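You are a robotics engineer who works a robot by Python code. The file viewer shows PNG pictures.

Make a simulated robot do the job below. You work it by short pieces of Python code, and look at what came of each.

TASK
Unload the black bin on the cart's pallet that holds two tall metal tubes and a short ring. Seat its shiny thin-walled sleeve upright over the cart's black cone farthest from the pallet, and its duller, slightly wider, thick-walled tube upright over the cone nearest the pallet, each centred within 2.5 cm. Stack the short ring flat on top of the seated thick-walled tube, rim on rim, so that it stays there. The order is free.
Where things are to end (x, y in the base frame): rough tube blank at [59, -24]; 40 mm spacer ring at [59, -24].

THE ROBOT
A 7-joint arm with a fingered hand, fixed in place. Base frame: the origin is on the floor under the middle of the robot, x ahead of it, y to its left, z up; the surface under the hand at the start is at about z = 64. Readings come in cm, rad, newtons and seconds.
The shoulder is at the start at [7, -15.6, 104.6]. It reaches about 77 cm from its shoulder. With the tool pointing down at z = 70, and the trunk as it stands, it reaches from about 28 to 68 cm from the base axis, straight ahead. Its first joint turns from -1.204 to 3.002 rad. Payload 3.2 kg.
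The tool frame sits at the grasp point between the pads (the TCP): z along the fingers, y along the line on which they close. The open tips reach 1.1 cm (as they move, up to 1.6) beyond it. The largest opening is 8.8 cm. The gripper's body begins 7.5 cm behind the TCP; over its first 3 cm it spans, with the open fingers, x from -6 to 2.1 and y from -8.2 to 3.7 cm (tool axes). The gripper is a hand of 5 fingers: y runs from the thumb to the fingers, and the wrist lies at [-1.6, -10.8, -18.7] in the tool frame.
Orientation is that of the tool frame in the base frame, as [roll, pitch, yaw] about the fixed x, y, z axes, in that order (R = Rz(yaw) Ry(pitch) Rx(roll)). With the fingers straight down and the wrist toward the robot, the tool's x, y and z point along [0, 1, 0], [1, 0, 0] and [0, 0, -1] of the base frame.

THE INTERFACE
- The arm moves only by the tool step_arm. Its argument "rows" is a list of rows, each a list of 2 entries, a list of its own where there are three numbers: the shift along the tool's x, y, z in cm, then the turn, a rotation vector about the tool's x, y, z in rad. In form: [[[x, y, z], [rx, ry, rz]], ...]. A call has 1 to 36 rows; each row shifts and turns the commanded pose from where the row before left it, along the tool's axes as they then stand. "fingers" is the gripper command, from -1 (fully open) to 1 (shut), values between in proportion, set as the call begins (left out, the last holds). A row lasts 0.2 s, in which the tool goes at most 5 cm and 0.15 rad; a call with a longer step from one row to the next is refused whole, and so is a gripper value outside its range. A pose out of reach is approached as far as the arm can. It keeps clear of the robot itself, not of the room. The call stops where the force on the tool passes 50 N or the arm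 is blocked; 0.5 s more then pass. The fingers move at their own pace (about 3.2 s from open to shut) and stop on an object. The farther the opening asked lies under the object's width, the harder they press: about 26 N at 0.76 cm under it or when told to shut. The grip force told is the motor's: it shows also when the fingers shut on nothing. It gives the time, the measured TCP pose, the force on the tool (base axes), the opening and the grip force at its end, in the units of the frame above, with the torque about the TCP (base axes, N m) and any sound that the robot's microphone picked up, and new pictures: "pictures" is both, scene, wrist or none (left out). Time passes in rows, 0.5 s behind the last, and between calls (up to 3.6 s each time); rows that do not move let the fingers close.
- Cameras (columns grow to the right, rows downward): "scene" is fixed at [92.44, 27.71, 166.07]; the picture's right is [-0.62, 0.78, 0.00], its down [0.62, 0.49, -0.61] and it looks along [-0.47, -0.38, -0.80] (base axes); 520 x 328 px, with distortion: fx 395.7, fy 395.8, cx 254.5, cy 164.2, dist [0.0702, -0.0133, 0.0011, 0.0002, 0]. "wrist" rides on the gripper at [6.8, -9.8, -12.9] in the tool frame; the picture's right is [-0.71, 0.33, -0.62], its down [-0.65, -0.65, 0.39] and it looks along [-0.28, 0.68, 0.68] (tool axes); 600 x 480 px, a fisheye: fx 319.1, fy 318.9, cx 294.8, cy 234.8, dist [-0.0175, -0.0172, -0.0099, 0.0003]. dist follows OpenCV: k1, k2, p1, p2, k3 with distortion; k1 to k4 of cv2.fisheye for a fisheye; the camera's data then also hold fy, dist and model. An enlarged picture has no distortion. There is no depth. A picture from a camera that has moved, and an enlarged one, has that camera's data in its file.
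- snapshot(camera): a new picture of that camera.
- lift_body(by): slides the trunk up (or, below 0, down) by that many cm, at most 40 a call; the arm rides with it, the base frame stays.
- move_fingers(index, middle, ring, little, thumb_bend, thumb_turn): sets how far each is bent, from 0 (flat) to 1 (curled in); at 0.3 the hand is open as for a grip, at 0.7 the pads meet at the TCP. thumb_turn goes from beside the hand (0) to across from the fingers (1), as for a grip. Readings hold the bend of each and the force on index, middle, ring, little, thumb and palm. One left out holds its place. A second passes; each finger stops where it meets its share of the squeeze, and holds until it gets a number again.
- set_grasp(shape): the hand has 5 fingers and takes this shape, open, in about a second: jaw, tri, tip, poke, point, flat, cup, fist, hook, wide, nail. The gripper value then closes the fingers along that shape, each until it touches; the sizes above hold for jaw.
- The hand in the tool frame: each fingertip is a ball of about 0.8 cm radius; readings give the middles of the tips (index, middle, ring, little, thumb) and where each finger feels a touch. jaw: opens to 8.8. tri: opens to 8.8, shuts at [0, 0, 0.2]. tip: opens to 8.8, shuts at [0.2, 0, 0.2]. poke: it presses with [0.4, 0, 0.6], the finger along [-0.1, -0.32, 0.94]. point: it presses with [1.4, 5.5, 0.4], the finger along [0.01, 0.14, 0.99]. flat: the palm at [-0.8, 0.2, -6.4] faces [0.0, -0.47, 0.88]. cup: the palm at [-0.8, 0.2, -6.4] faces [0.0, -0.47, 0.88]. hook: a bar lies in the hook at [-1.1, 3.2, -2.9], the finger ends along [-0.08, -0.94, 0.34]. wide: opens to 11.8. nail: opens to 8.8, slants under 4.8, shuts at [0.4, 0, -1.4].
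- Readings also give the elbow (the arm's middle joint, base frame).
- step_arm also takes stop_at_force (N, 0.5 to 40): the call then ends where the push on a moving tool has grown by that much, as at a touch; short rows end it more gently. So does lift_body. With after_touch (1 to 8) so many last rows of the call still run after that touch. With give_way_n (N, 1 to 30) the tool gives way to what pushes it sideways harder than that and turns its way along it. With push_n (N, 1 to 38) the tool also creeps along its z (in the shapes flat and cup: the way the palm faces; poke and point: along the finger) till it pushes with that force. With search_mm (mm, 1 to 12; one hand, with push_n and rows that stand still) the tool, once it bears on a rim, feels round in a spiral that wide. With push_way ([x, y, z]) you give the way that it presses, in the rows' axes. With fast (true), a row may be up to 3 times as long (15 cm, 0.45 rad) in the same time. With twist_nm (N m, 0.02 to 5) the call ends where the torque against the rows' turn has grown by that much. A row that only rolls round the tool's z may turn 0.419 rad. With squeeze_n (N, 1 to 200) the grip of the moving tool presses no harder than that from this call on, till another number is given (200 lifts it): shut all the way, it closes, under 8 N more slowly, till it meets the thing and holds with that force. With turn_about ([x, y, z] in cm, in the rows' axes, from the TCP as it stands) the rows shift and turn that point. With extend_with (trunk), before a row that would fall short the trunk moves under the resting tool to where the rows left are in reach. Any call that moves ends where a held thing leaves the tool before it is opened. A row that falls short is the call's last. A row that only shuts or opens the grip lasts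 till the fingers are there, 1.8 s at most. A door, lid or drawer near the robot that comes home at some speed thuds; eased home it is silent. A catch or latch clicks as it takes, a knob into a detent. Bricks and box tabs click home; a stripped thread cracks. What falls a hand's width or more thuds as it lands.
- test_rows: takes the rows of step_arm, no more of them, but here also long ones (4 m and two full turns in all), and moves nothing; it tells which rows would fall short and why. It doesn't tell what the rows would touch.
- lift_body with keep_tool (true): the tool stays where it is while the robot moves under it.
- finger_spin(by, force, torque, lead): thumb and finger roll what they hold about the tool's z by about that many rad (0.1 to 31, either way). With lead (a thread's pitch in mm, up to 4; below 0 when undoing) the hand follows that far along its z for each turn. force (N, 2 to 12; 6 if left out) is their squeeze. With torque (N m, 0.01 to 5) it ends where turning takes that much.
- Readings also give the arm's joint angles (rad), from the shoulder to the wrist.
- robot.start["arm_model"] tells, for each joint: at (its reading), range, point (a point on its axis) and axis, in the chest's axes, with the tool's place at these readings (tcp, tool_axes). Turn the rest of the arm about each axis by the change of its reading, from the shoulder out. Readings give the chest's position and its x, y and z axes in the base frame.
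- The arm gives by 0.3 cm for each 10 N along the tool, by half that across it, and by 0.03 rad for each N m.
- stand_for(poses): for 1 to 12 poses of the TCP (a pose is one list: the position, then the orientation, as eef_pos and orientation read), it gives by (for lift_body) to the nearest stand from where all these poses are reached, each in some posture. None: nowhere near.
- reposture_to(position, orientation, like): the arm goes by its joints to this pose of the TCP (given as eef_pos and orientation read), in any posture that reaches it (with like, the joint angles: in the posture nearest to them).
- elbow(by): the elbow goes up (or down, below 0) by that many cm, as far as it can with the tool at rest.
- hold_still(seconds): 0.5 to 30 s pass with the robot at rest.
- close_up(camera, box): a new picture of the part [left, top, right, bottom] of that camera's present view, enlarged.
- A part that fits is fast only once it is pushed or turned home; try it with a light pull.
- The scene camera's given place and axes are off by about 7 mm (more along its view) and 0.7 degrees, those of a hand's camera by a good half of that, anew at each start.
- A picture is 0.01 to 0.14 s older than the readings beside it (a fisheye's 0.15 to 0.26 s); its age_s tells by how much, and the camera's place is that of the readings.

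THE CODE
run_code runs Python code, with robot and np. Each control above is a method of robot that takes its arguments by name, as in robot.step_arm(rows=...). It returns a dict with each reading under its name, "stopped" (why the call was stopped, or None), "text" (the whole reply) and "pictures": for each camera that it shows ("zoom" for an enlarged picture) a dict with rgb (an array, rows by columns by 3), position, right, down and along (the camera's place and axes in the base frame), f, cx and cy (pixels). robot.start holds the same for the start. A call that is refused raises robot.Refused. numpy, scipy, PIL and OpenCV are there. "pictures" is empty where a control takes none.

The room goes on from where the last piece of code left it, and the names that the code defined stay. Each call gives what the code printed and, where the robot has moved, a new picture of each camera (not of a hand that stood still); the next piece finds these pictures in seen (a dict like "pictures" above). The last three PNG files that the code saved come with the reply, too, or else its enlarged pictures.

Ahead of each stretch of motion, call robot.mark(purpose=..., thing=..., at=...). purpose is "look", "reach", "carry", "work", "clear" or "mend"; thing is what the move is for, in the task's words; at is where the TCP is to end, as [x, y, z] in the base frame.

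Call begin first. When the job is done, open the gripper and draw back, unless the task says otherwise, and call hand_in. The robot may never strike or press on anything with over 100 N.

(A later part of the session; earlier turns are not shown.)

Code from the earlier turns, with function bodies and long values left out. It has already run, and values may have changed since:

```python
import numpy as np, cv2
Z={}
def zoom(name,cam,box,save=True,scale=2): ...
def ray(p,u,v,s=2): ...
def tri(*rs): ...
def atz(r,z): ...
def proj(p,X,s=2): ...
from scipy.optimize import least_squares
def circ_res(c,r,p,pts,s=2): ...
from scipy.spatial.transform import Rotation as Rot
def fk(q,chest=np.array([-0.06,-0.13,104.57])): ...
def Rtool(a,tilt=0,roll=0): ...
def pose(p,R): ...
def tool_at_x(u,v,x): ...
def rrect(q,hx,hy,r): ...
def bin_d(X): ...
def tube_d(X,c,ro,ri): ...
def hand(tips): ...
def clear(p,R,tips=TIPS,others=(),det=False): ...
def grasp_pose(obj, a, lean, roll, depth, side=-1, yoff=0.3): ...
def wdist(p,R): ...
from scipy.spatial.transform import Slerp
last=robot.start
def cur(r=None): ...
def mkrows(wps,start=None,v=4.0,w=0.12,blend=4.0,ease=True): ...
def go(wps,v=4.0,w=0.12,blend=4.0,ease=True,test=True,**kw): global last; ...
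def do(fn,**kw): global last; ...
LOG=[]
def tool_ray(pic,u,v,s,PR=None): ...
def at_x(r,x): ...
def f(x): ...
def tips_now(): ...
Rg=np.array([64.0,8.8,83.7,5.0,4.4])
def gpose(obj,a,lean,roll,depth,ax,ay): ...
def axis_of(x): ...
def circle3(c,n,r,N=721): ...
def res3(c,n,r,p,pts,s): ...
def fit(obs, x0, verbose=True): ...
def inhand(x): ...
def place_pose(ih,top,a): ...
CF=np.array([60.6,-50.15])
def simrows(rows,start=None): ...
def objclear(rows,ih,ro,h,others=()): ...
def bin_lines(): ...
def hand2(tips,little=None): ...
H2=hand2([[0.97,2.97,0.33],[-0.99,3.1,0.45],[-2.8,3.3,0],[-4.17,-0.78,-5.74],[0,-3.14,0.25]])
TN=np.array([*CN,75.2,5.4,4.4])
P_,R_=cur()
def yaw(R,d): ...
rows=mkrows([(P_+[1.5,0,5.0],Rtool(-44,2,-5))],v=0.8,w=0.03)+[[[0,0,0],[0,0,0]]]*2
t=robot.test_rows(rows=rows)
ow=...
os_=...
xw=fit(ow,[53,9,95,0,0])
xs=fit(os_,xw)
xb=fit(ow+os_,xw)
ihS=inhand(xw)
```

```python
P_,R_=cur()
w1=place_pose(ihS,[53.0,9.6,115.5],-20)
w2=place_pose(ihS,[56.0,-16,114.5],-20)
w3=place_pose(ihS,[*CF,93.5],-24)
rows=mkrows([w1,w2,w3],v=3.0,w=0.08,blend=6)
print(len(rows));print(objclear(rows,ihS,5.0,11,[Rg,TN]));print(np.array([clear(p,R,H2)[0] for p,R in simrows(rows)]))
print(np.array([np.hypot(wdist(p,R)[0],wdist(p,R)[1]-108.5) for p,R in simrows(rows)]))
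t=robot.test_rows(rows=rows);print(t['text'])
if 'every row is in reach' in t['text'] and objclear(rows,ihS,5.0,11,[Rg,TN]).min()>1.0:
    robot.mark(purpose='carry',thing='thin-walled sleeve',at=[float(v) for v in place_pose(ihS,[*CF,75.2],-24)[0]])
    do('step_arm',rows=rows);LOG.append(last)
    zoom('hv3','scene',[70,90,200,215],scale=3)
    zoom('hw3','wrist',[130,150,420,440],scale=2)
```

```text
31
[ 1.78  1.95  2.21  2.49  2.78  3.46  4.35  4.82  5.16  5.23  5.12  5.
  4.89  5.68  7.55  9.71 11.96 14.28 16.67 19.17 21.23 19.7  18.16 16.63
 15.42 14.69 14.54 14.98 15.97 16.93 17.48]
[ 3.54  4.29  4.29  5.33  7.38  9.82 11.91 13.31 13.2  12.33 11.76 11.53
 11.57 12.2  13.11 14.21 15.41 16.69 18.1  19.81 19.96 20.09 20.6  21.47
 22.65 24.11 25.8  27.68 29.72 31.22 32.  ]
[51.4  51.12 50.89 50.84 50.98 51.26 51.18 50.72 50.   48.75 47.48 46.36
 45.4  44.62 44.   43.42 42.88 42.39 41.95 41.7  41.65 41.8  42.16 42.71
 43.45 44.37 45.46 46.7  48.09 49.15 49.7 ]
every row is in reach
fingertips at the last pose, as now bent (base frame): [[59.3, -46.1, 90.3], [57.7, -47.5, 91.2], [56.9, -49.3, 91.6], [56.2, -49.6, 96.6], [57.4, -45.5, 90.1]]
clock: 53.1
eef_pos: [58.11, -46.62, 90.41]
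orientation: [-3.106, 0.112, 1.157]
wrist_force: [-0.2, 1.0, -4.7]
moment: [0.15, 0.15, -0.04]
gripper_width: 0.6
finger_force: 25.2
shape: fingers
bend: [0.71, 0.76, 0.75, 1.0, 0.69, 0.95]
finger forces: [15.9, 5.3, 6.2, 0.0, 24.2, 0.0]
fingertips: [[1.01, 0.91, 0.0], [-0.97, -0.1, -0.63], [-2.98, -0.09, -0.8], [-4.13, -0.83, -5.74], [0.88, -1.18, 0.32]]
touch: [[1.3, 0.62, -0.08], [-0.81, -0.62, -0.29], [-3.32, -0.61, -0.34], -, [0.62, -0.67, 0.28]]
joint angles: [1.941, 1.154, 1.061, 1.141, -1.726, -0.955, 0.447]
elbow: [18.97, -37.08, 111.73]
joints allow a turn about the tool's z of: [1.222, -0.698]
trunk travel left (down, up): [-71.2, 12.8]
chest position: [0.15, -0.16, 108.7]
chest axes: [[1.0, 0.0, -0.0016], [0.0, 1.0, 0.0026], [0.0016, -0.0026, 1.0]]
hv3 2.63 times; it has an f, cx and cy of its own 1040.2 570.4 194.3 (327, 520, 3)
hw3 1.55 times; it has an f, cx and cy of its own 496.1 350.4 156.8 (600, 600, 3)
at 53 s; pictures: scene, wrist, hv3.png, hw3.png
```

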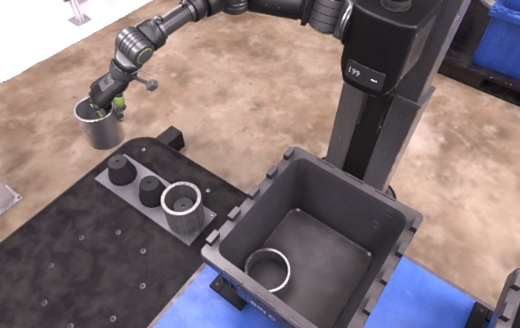

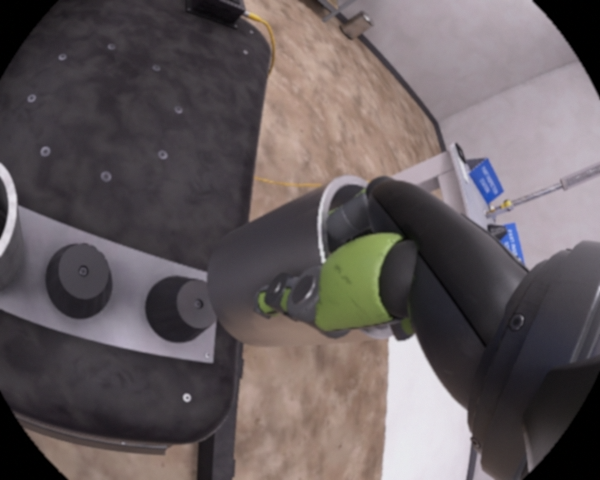

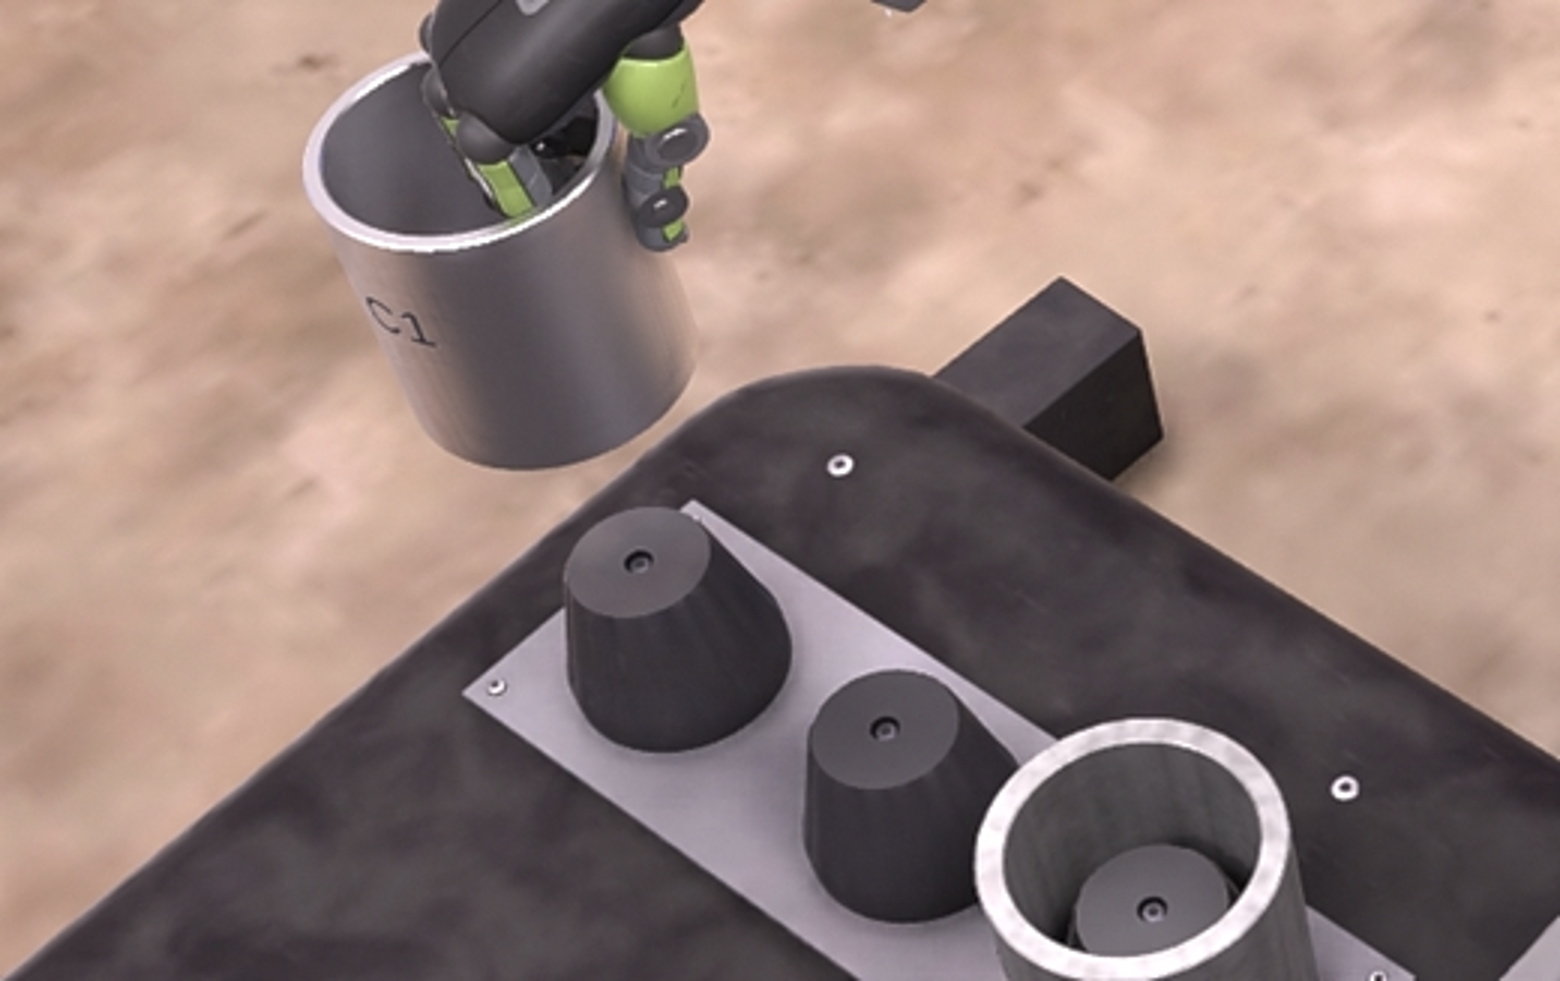

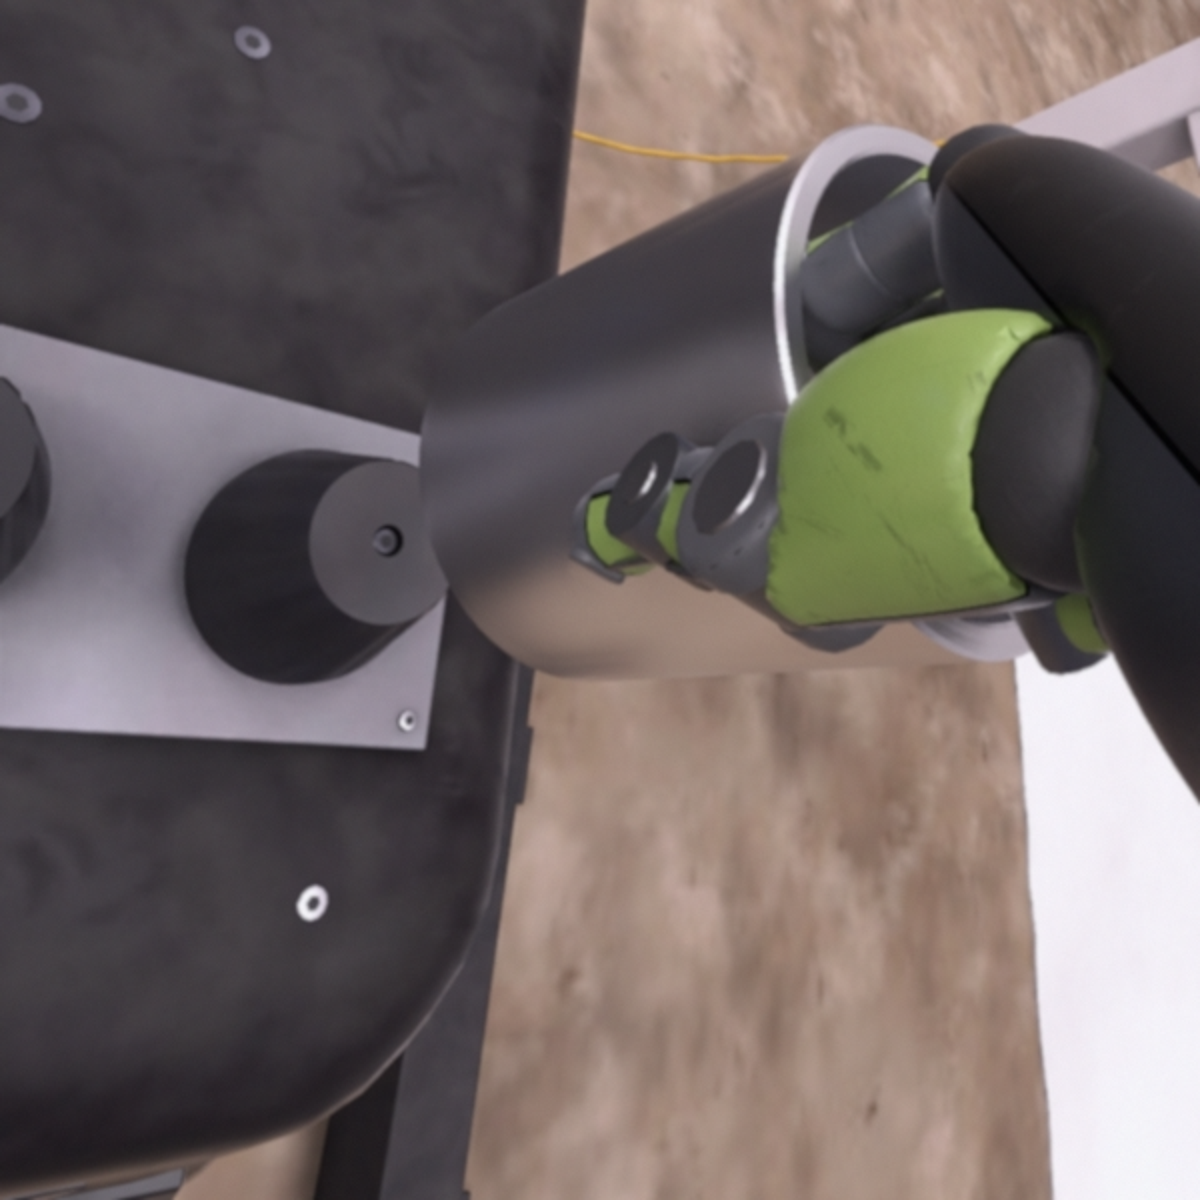

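```python
ow=[('hw3',2,5.0,0,[(870,125),(830,139),(795,180),(777,240),(774,300),(779,365),(788,403),(910,131),(935,145),(920,632),(950,653),(985,661),(1015,657)]),
('hw3',2,4.4,0,[(882,154),(848,167),(818,205),(805,250),(915,161)]),
('hw3',2,5.0,11,[(445,365),(424,415),(419,470),(428,530),(455,595),(495,642),(540,671)])]
os_=[('hv3',3,5.0,0,[(415,53),(360,81),(318,124),(303,172),(320,215),(370,244),(435,251),(500,238),(565,202),(608,155),(617,120)]),
('hv3',3,4.4,0,[(420,67),(370,92),(333,130),(321,170),(337,205),(380,229),(435,234),(495,222)]),
('hv3',3,5.0,11,[(435,440),(475,464),(530,469),(590,457),(650,425),(688,380)])]
xw=fit(ow,[*CF,93.5,0,0]);xs=fit(os_,xw);xb=fit(ow+os_,xw)
for x in (xw,xs,xb): print(inhand(x),'bottom',x[:3]-11*axis_of(x))
oc=[(4.33,0,[(250,467),(205,510),(184,575),(200,635),(240,672),(290,684),(335,675)]),(2.7,-7,[(390,461),(340,478),(313,520),(315,575),(345,613),(390,625)])]
q=least_squares(lambda x:np.concatenate([res3(x[:3]-[0,0,d],np.array([0,0,1.]),r_,Z['hw3'],pts,2) for r_,d,pts in oc]),[*CF,64.1]);print('cone base by wrist',q.x,np.abs(q.fun).max())
print(atz(ray(Z['hw3'],388,540),71.15),tri(ray(Z['hw3'],388,540),ray(Z['hv3'],639,561,3)))
```

```text
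top [ 60.65 -50.14  93.42] tilt deg (toward x,y) [-0.83  0.2 ] rms 0.016
top [ 59.87 -51.33  92.44] tilt deg (toward x,y) [-0.68 -0.16] rms 0.056
top [ 60.41 -49.9   93.76] tilt deg (toward x,y) [-1.09  0.92] rms 0.117
(array([-2.52,  3.64, -2.87]), array([-0.11, -0.05, -0.99])) bottom [ 60.81 -50.17  82.42]
(array([-3.81,  3.45, -1.74]), array([-0.12, -0.05, -0.99])) bottom [ 60.   -51.3   81.45]
(array([-2.44,  3.31, -3.22]), array([-0.1 , -0.06, -0.99])) bottom [ 60.62 -50.07  82.76]
cone base by wrist [ 60.82 -50.54  63.48] 0.07899060302972069
[ 60.7  -50.2   71.15] (array([ 60.63, -50.07,  71.44]), [np.float64(0.006356094031264984), np.float64(0.006356094031257629)])
at 53 s; pictures: none, as the robot has not moved
```

```python
P_,R_=cur()
do('lift_body',by=-8)
tgt=P_+[-0.1,0.03,-19.0]
rows=mkrows([(np.array([tgt[0],tgt[1],79.5]),R_),(tgt,R_)],v=0.5,blend=1,ease=False)
t=robot.test_rows(rows=rows);print(t['text'])
if 'every row is in reach' in t['text']:
    do('step_arm',rows=rows,stop_at_force=5);LOG.append(last)
zoom('hv3','scene',[75,100,190,205],scale=3)
zoom('hw3','wrist',[130,150,420,440],scale=2)
```

```text
clock: 54.6
eef_pos: [58.19, -46.56, 82.43]
orientation: [-3.106, 0.113, 1.157]
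wrist_force: [0.0, -0.2, -4.0]
moment: [0.16, 0.1, -0.01]
gripper_width: 0.6
finger_force: 25.8
shape: fingers
bend: [0.71, 0.76, 0.75, 1.0, 0.69, 0.95]
finger forces: [15.9, 5.3, 6.2, 0.1, 24.0, 0.0]
fingertips: [[1.01, 0.91, 0.0], [-0.97, -0.1, -0.63], [-2.98, -0.09, -0.8], [-4.13, -0.83, -5.74], [0.88, -1.18, 0.32]]
touch: [[1.28, 0.55, 0.0], [-0.81, -0.54, -0.22], [-3.27, -0.6, -0.38], -, [0.58, -0.72, 0.3]]
joint angles: [1.918, 1.155, 1.101, 1.136, -1.738, -0.967, 0.442]
elbow: [18.96, -37.37, 103.48]
trunk travel left (down, up): [-63.2, 20.8]
chest position: [0.23, -0.25, 100.62]
chest axes: [[1.0, 0.0, -0.0015], [0.0, 1.0, 0.0025], [0.0015, -0.0025, 1.0]]
every row is in reach
fingertips at the last pose, as now bent (base frame): [[59.2, -46.2, 71.1], [57.5, -47.6, 72.0], [56.7, -49.4, 72.4], [56.1, -49.7, 77.4], [57.2, -45.5, 70.9]]
clock: 59.9
eef_pos: [58.13, -46.86, 72.01]
orientation: [-3.108, 0.111, 1.161]
wrist_force: [2.6, -1.9, -3.3]
moment: [0.07, 0.11, 0.06]
gripper_width: 0.59
finger_force: 27.4
shape: fingers
bend: [0.71, 0.76, 0.75, 1.0, 0.69, 0.95]
finger forces: [17.0, 6.6, 7.8, 0.1, 23.8, 0.0]
fingertips: [[1.01, 0.91, 0.0], [-0.97, -0.1, -0.63], [-2.98, -0.09, -0.8], [-4.13, -0.83, -5.74], [0.94, -1.09, 0.33]]
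touch: [[1.27, 0.56, -0.04], [-0.72, -0.57, -0.08], [-3.3, -0.52, -0.25], -, [0.58, -0.68, 0.25]]
joint angles: [1.717, 1.094, 0.991, 1.068, -1.71, -0.693, 0.536]
elbow: [20.77, -36.69, 100.97]
joints allow a turn about the tool's z of: [1.047, -0.698]
trunk travel left (down, up): [-63.2, 20.8]
chest position: [0.28, -0.27, 100.62]
chest axes: [[1.0, 0.0001, -0.002], [-0.0001, 1.0, 0.0026], [0.002, -0.0026, 1.0]]
stopped in row 23: the force on the tool changed by as much as was asked; the commanded pose now lies on the row's line, as far along as the tool got
hv3 3.13 times; it has an f, cx and cy of its own 1238.3 637.6 200.0 (327, 520, 3)
hw3 1.55 times; it has an f, cx and cy of its own 496.1 350.4 156.8 (600, 600, 3)
at 60 s; pictures: scene, wrist, hv3.png, hw3.png
```

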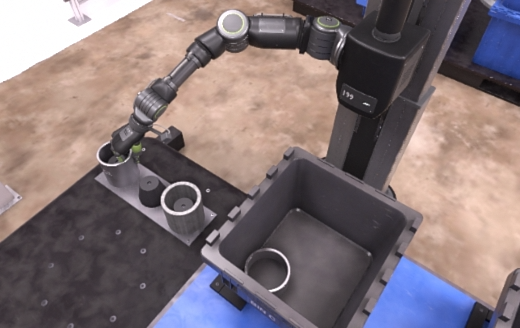

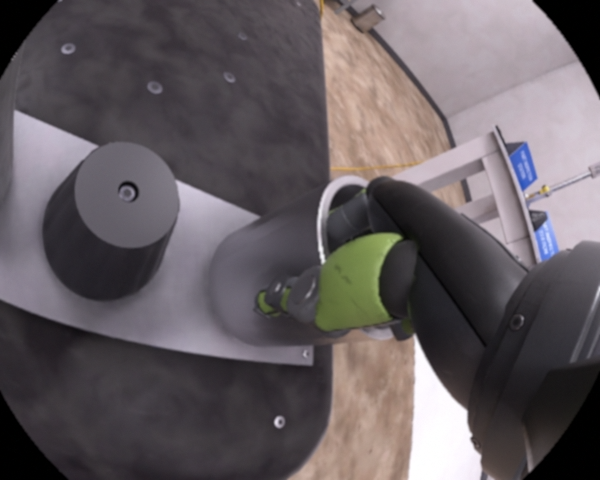

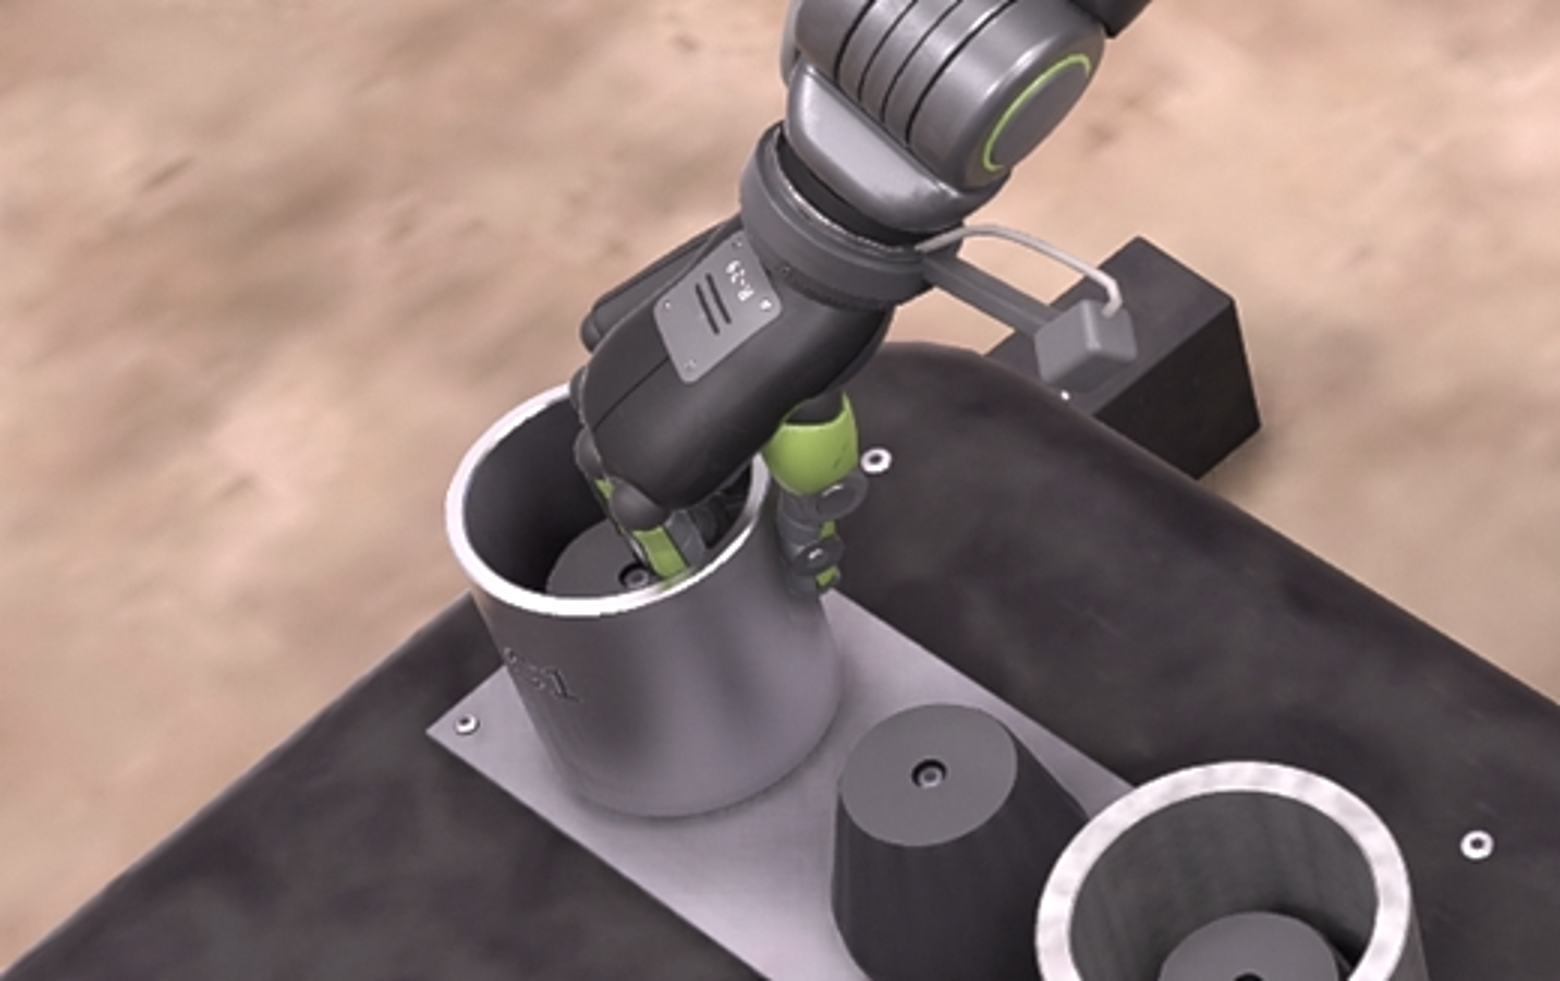

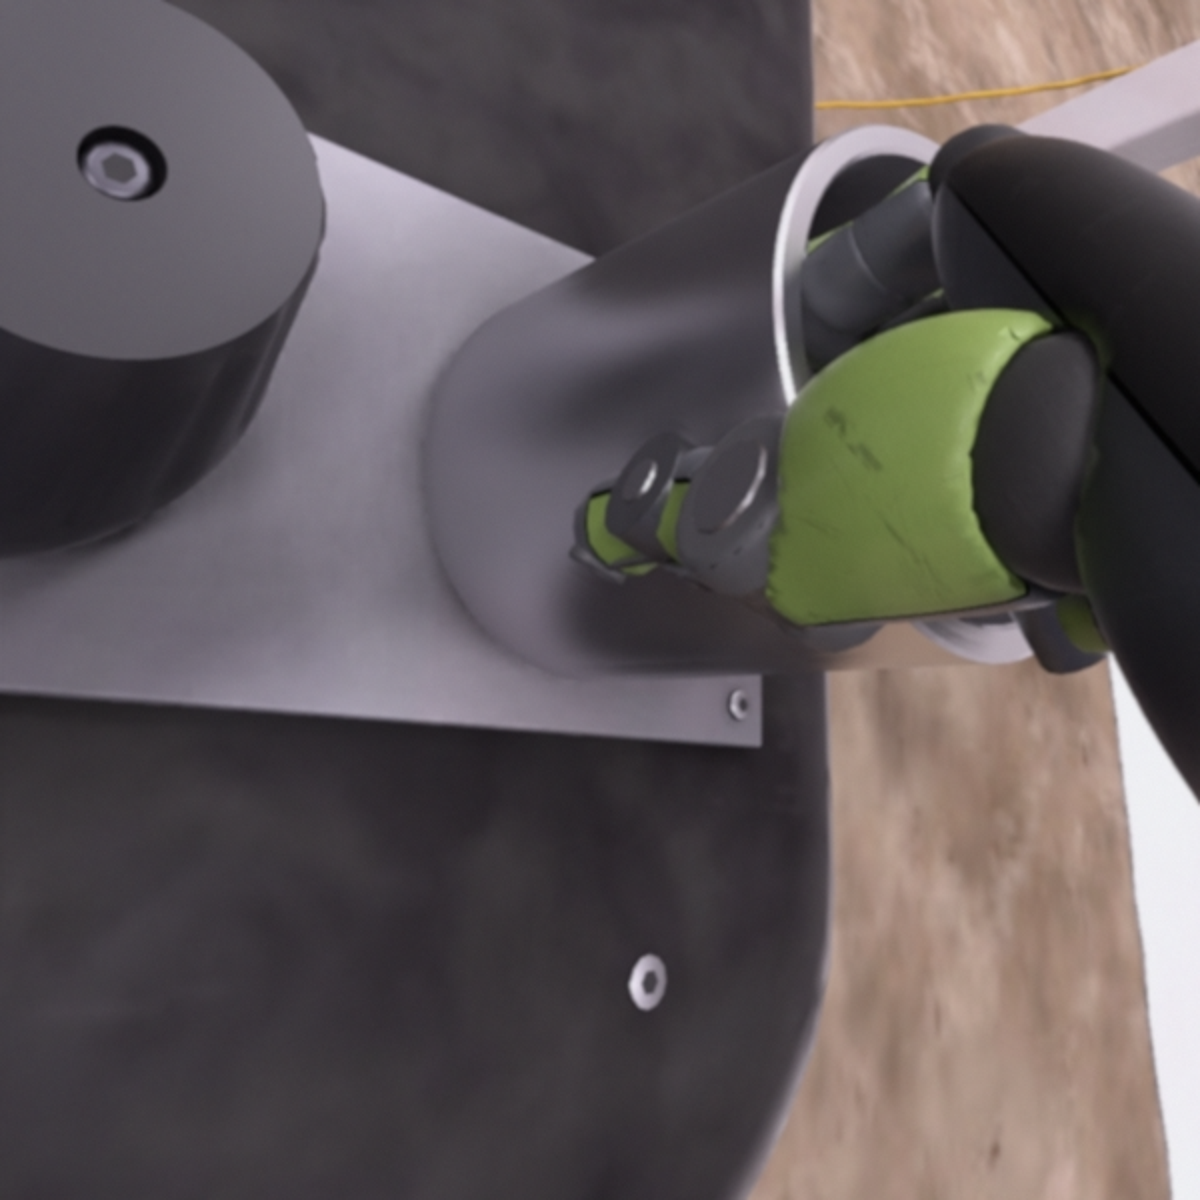

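```python
P_,R_=cur()
robot.mark(purpose='clear',thing='thin-walled sleeve',at=[float(v) for v in P_+[0,0,13]])
do('move_fingers',index=0.66,middle=0.68,ring=0.66,thumb_bend=0.48);LOG.append(last)
Rg[:3]=[63.9,8.8,83.7]
for lean in (-3,0):
  for roll in (-6,-3,0):
    for a in (-15,-10,-5,0,5):
        p,R=gpose(Rg,a,lean,roll,2.2,-1.1,4.35);c=clear(p,R,H2,det=True)
        print(a,lean,roll,np.round(wdist(p,R),1),{k:c[k] for k in ('little','palm','flange','wrist','cam')})
zoom('hv3','scene',[75,100,190,205],scale=3)
```

```text
clock: 61.1
eef_pos: [57.91, -46.92, 71.97]
orientation: [-3.101, 0.108, 1.157]
wrist_force: [4.1, -3.5, -1.2]
mean force: [0.99, -1.17, -0.78]
moment: [0.03, 0.04, -0.08]
gripper_width: 3.06
finger_force: 2.2
shape: fingers
bend: [0.67, 0.71, 0.66, 1.0, 0.55, 1.0]
finger forces: [4.9, 0.0, 0.0, 0.0, 0.0, 0.0]
fingertips: [[1.08, 1.1, 0.2], [-0.99, 0.56, 0.22], [-3.01, 1.32, 0.03], [-4.13, -0.83, -5.74], [-0.03, -3.32, 0.16]]
touch: [[1.81, 1.42, -3.47], -, -, -, -]
joint angles: [1.714, 1.089, 0.995, 1.052, -1.689, -0.698, 0.52]
elbow: [20.73, -36.48, 100.95]
trunk travel left (down, up): [-63.2, 20.8]
chest position: [0.23, -0.28, 100.62]
chest axes: [[1.0, -0.0001, -0.0014], [0.0001, 1.0, 0.0027], [0.0014, -0.0027, 1.0]]
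-15 -3 -6 [ 52.7 100.8] {'little': 2.9, 'palm': 2.9, 'flange': 6.3, 'wrist': 3.9, 'cam': 3.0}
-10 -3 -6 [ 51.7 100.8] {'little': 2.6, 'palm': 2.7, 'flange': 6.0, 'wrist': 3.5, 'cam': 4.0}
-5 -3 -6 [ 50.8 100.8] {'little': 2.4, 'palm': 2.4, 'flange': 5.3, 'wrist': 3.2, 'cam': 5.1}
0 -3 -6 [ 50.  100.8] {'little': 2.1, 'palm': 2.2, 'flange': 4.5, 'wrist': 3.0, 'cam': 4.5}
5 -3 -6 [ 49.3 100.8] {'little': 1.8, 'palm': 2.0, 'flange': 3.7, 'wrist': 2.9, 'cam': 3.7}
-15 -3 -3 [ 51.9 100.8] {'little': 2.5, 'palm': 2.5, 'flange': 6.0, 'wrist': 3.6, 'cam': 3.7}
-10 -3 -3 [ 51.  100.8] {'little': 2.2, 'palm': 2.3, 'flange': 5.5, 'wrist': 3.3, 'cam': 4.7}
-5 -3 -3 [ 50.2 100.8] {'little': 2.0, 'palm': 2.0, 'flange': 4.7, 'wrist': 3.1, 'cam': 5.4}
0 -3 -3 [ 49.5 100.8] {'little': 1.8, 'palm': 1.8, 'flange': 3.8, 'wrist': 2.9, 'cam': 4.5}
5 -3 -3 [ 48.9 100.8] {'little': 1.6, 'palm': 1.6, 'flange': 3.0, 'wrist': 2.9, 'cam': 3.7}
-15 -3 0 [ 51.2 100.7] {'little': 2.1, 'palm': 2.1, 'flange': 5.7, 'wrist': 3.3, 'cam': 4.4}
-10 -3 0 [ 50.4 100.7] {'little': 1.8, 'palm': 1.9, 'flange': 4.9, 'wrist': 3.1, 'cam': 5.5}
-5 -3 0 [ 49.6 100.7] {'little': 1.6, 'palm': 1.6, 'flange': 4.0, 'wrist': 2.9, 'cam': 5.4}
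0 -3 0 [ 49.  100.7] {'little': 1.4, 'palm': 1.4, 'flange': 3.2, 'wrist': 2.9, 'cam': 4.5}
5 -3 0 [ 48.5 100.7] {'little': 1.2, 'palm': 1.1, 'flange': 2.4, 'wrist': 2.2, 'cam': 3.8}
-15 0 -6 [ 52.  100.3] {'little': 3.0, 'palm': 3.1, 'flange': 5.5, 'wrist': 2.8, 'cam': 2.8}
-10 0 -6 [ 51.  100.3] {'little': 2.7, 'palm': 2.8, 'flange': 5.1, 'wrist': 2.4, 'cam': 3.8}
-5 0 -6 [ 50.  100.3] {'little': 2.4, 'palm': 2.5, 'flange': 4.9, 'wrist': 2.0, 'cam': 4.7}
0 0 -6 [ 49.1 100.3] {'little': 2.1, 'palm': 2.2, 'flange': 4.5, 'wrist': 1.8, 'cam': 3.7}
5 0 -6 [ 48.4 100.3] {'little': 1.8, 'palm': 2.0, 'flange': 3.6, 'wrist': 1.7, 'cam': 2.9}
-15 0 -3 [ 51.3 100.3] {'little': 2.6, 'palm': 2.7, 'flange': 5.2, 'wrist': 2.5, 'cam': 3.5}
-10 0 -3 [ 50.3 100.3] {'little': 2.3, 'palm': 2.4, 'flange': 5.0, 'wrist': 2.2, 'cam': 4.5}
-5 0 -3 [ 49.4 100.3] {'little': 2.0, 'palm': 2.1, 'flange': 4.7, 'wrist': 1.9, 'cam': 4.6}
0 0 -3 [ 48.6 100.3] {'little': 1.8, 'palm': 1.8, 'flange': 3.8, 'wrist': 1.8, 'cam': 3.8}
5 0 -3 [ 48.  100.3] {'little': 1.6, 'palm': 1.6, 'flange': 3.0, 'wrist': 1.8, 'cam': 3.0}
-15 0 0 [ 50.5 100.2] {'little': 2.2, 'palm': 2.3, 'flange': 5.0, 'wrist': 2.2, 'cam': 4.2}
-10 0 0 [ 49.6 100.2] {'little': 1.9, 'palm': 1.9, 'flange': 4.8, 'wrist': 2.0, 'cam': 5.3}
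-5 0 0 [ 48.8 100.2] {'little': 1.6, 'palm': 1.6, 'flange': 4.1, 'wrist': 1.8, 'cam': 4.6}
0 0 0 [ 48.1 100.2] {'little': 1.4, 'palm': 1.4, 'flange': 3.2, 'wrist': 1.8, 'cam': 3.8}
5 0 0 [ 47.6 100.2] {'little': 1.2, 'palm': 1.1, 'flange': 2.3, 'wrist': 1.8, 'cam': 3.1}
hv3 3.13 times; it has an f, cx and cy of its own 1238.3 637.6 200.0 (327, 520, 3)
at 61 s; pictures: scene, wrist, hv3.png
```

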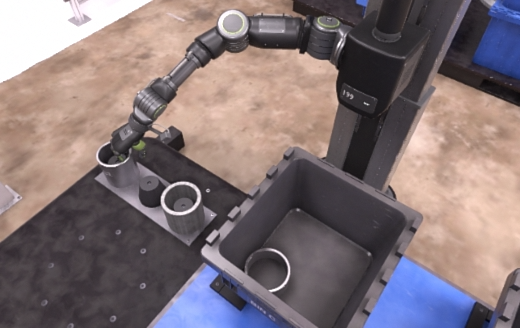

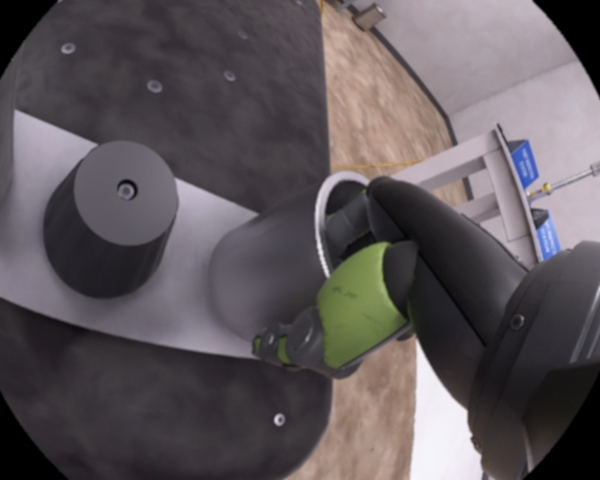

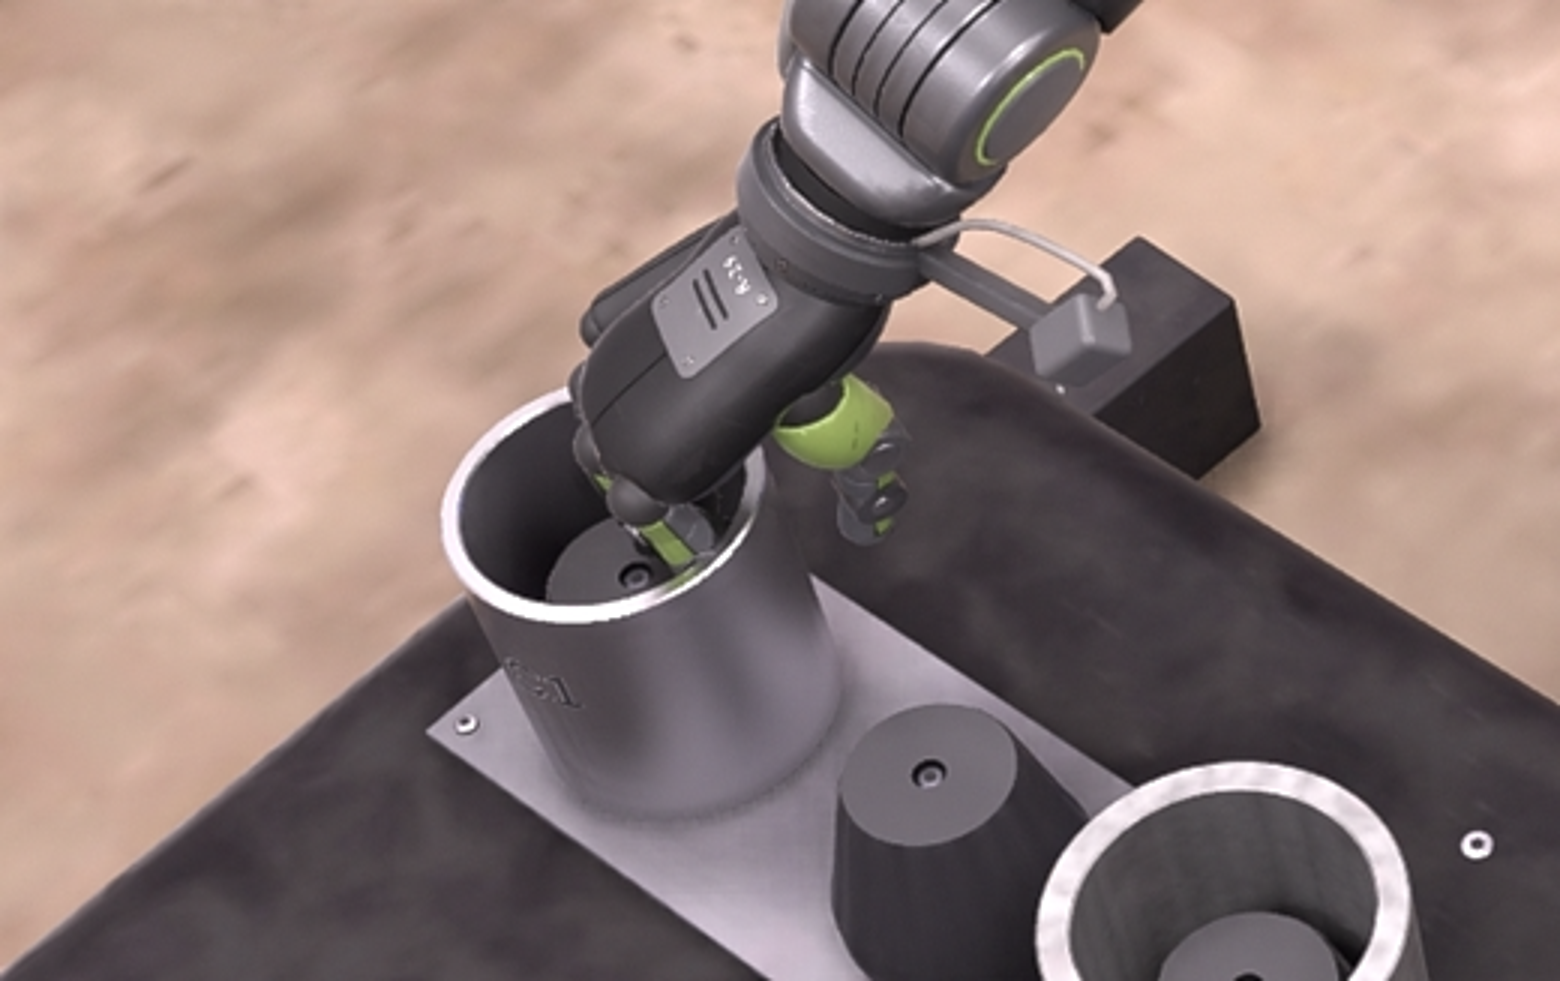

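```python
P_,R_=cur()
robot.mark(purpose='clear',thing='thin-walled sleeve',at=[float(v) for v in P_+[0.9,-0.8,18.5]])
steps=[[0.4,-0.35,0.1],[0.3,-0.3,0.4],[0.2,-0.15,1.0],[0,0,1.8],[0,0,2.2]]
do('step_arm',rows=[[[float(v) for v in R_.T@np.array(s)],[0,0,0]] for s in steps]);LOG.append(last)
if max(last['finger forces'])<1 and abs(last['wrist_force'][2])<2.5:
    do('lift_body',by=13)
zoom('far','scene',[85,125,165,200],scale=3)
pr,Rr=gpose(Rg,-4,-2,-3,2.2,-1.1,4.35);print(pr,wdist(pr,Rr),clear(pr,Rr,H2,det=True))
P_,R_=cur()
Rm=Slerp([0,1],Rot.from_matrix([R_,Rr]))(0.6).as_matrix()
wps=[(np.array([58.5,-14,104.5]),Rm),(np.array([pr[0],pr[1]+1.2,104.5]),Rr),(pr+[0,0,9],Rr)]
rows=mkrows(wps,v=4.2,blend=5)
print(len(rows),robot.test_rows(rows=rows+[[[float(v) for v in Rr.T@[0,0,-9]],[0,0,0]]])['text'])
print(np.array([clear(p,R,H2,[TN])[0] for p,R in simrows(rows)]))
```

```text
clock: 63.3
eef_pos: [58.84, -47.68, 77.6]
orientation: [-3.1, 0.108, 1.159]
wrist_force: [0.3, 0.1, -0.4]
moment: [-0.02, 0.04, 0.02]
gripper_width: 3.13
finger_force: 0.2
shape: fingers
bend: [0.66, 0.68, 0.66, 1.0, 0.55, 1.0]
finger forces: [0.0, 0.1, 0.0, 0.0, 0.0, 0.0]
fingertips: [[0.91, 1.24, 0.24], [-0.97, 0.98, 0.27], [-2.81, 1.25, -0.07], [-4.13, -0.83, -5.74], [0.0, -3.29, 0.33]]
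joint angles: [1.827, 1.087, 1.009, 1.025, -1.637, -0.813, 0.419]
elbow: [20.77, -36.48, 102.68]
joints allow a turn about the tool's z of: [1.047, -0.524]
trunk travel left (down, up): [-63.2, 20.8]
chest position: [0.18, -0.21, 100.62]
chest axes: [[1.0, 0.0, -0.0009], [0.0, 1.0, 0.002], [0.0009, -0.002, 1.0]]
clock: 65.3
eef_pos: [58.88, -47.56, 90.44]
orientation: [-3.1, 0.108, 1.157]
wrist_force: [0.3, -0.5, 0.3]
moment: [-0.02, 0.0, 0.02]
gripper_width: 3.13
finger_force: 0.1
shape: fingers
bend: [0.66, 0.68, 0.66, 1.0, 0.55, 1.0]
finger forces: [0.1, 0.0, 0.0, 0.0, 0.1, 0.0]
fingertips: [[0.91, 1.24, 0.24], [-0.97, 0.98, 0.27], [-2.81, 1.25, -0.07], [-4.13, -0.83, -5.74], [0.0, -3.29, 0.33]]
joint angles: [1.801, 1.094, 1.052, 1.026, -1.66, -0.824, 0.421]
elbow: [20.76, -36.57, 115.55]
trunk travel left (down, up): [-76.2, 7.8]
chest position: [0.14, -0.25, 113.69]
chest axes: [[1.0, 0.0, -0.0009], [0.0, 1.0, 0.0021], [0.0009, -0.0021, 1.0]]
far 4.39 times; it has an f, cx and cy of its own 1735.4 822.6 171.1 (327, 520, 3)
[59.64 10.2  81.5 ] (np.float64(49.76966233389908), np.float64(100.62359746060504)) {'index': 6.7, 'middle': 5.1, 'ring': 3.3, 'thumb': 6.7, 'palm': 2.0, 'flange': 4.5, 'wrist': 2.7, 'cam': 5.0, 'strut': 6.4, 'little': 2.0}
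21 every row is in reach
fingertips at the last pose, as now bent (base frame): [[60.6, 10.9, 81.0], [60.3, 9.0, 81.1], [60.5, 7.2, 81.5], [58.5, 6.4, 87.3], [56.1, 10.3, 81.1]]
[21.6  20.73 20.04 19.96 20.46 19.49 17.95 17.07 16.09 12.89  9.69  6.55
  4.38  4.2   4.92  6.33  6.64  5.35  3.6   2.95  2.66]
at 65 s; pictures: scene, wrist, far.png
```

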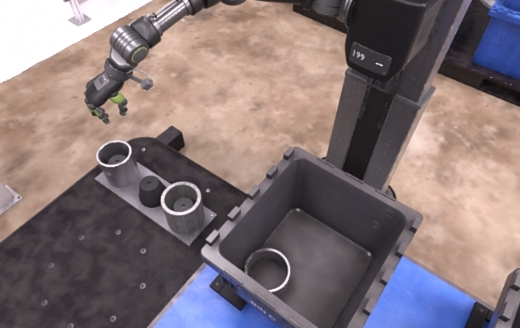

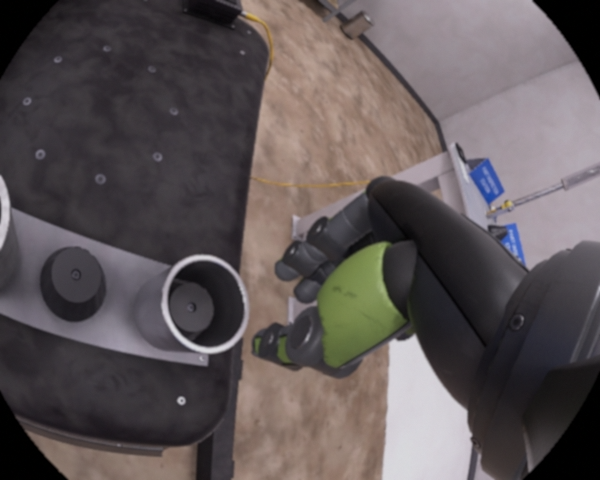

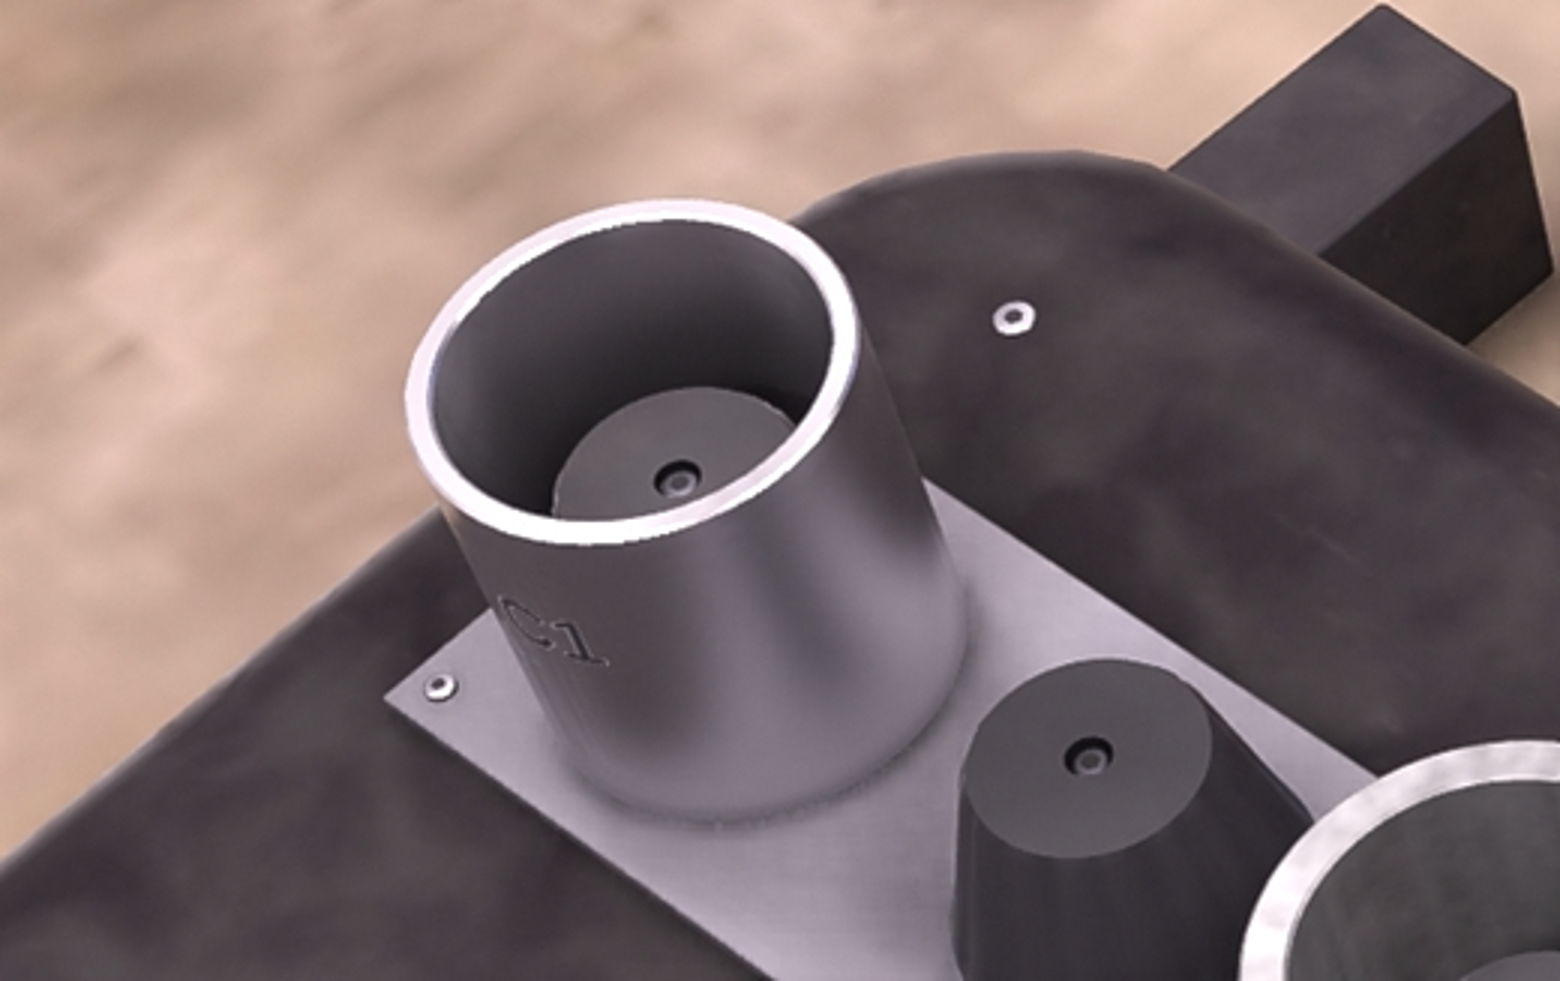

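```python
zoom('farw','wrist',[120,230,270,380],scale=2)
robot.mark(purpose='reach',thing='short ring',at=[float(v) for v in pr])
do('step_arm',rows=rows);LOG.append(last)
do('move_fingers',index=0.52,middle=0.52,ring=0.48);LOG.append(last)
zoom('hv3','scene',[220,130,420,310],scale=3)
zoom('hw3','wrist',[170,160,400,400],scale=2)
```

```text
farw 3.13 times; it has an f, cx and cy of its own 997.8 677.4 26.8 (600, 600, 3)
clock: 69.9
eef_pos: [59.44, 10.13, 90.54]
orientation: [-3.111, 0.058, 1.503]
wrist_force: [0.4, -0.4, -1.8]
moment: [-0.01, 0.01, 0.02]
gripper_width: 3.13
finger_force: 0.1
shape: fingers
bend: [0.66, 0.68, 0.66, 1.0, 0.55, 1.0]
finger forces: [0.0, 0.0, 0.0, 0.1, 0.1, 0.0]
fingertips: [[0.91, 1.24, 0.24], [-0.97, 0.98, 0.27], [-2.81, 1.25, -0.07], [-4.13, -0.83, -5.74], [0.0, -3.29, 0.33]]
joint angles: [1.772, 0.007, 1.133, 1.129, -1.831, -1.101, 1.318]
elbow: [31.99, -13.32, 117.46]
joints allow a turn about the tool's z of: [0.524, -1.396]
trunk travel left (down, up): [-76.2, 7.8]
chest position: [0.11, -0.17, 113.58]
chest axes: [[1.0, 0.0, -0.001], [0.0, 1.0, 0.0004], [0.001, -0.0004, 1.0]]
clock: 71.6
eef_pos: [59.43, 10.18, 90.54]
orientation: [-3.111, 0.058, 1.503]
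wrist_force: [-0.5, 0.1, 0.3]
mean force: [-0.17, 0.06, 0.02]
moment: [0.0, -0.01, -0.02]
gripper_width: 4.6
finger_force: 0.0
shape: fingers
bend: [0.53, 0.52, 0.49, 1.0, 0.54, 1.0]
finger forces: [0.0, 0.0, 0.0, 0.0, 0.0, 0.0]
fingertips: [[0.97, 2.68, 0.31], [-1.04, 2.7, 0.27], [-2.8, 3.2, -0.02], [-4.13, -0.83, -5.74], [-0.01, -3.31, 0.19]]
joint angles: [1.772, 0.007, 1.133, 1.129, -1.829, -1.101, 1.318]
elbow: [31.99, -13.32, 117.46]
trunk travel left (down, up): [-76.2, 7.8]
chest position: [0.12, -0.16, 113.58]
chest axes: [[1.0, 0.0, -0.0011], [0.0, 1.0, 0.0003], [0.0011, -0.0003, 1.0]]
hv3 1.84 times; it has an f, cx and cy of its own 726.2 141.5 62.6 (327, 520, 3)
hw3 2.16 times; it has an f, cx and cy of its own 690.5 327.8 175.0 (600, 600, 3)
at 72 s; pictures: scene, wrist, farw.png, hv3.png, hw3.png
```

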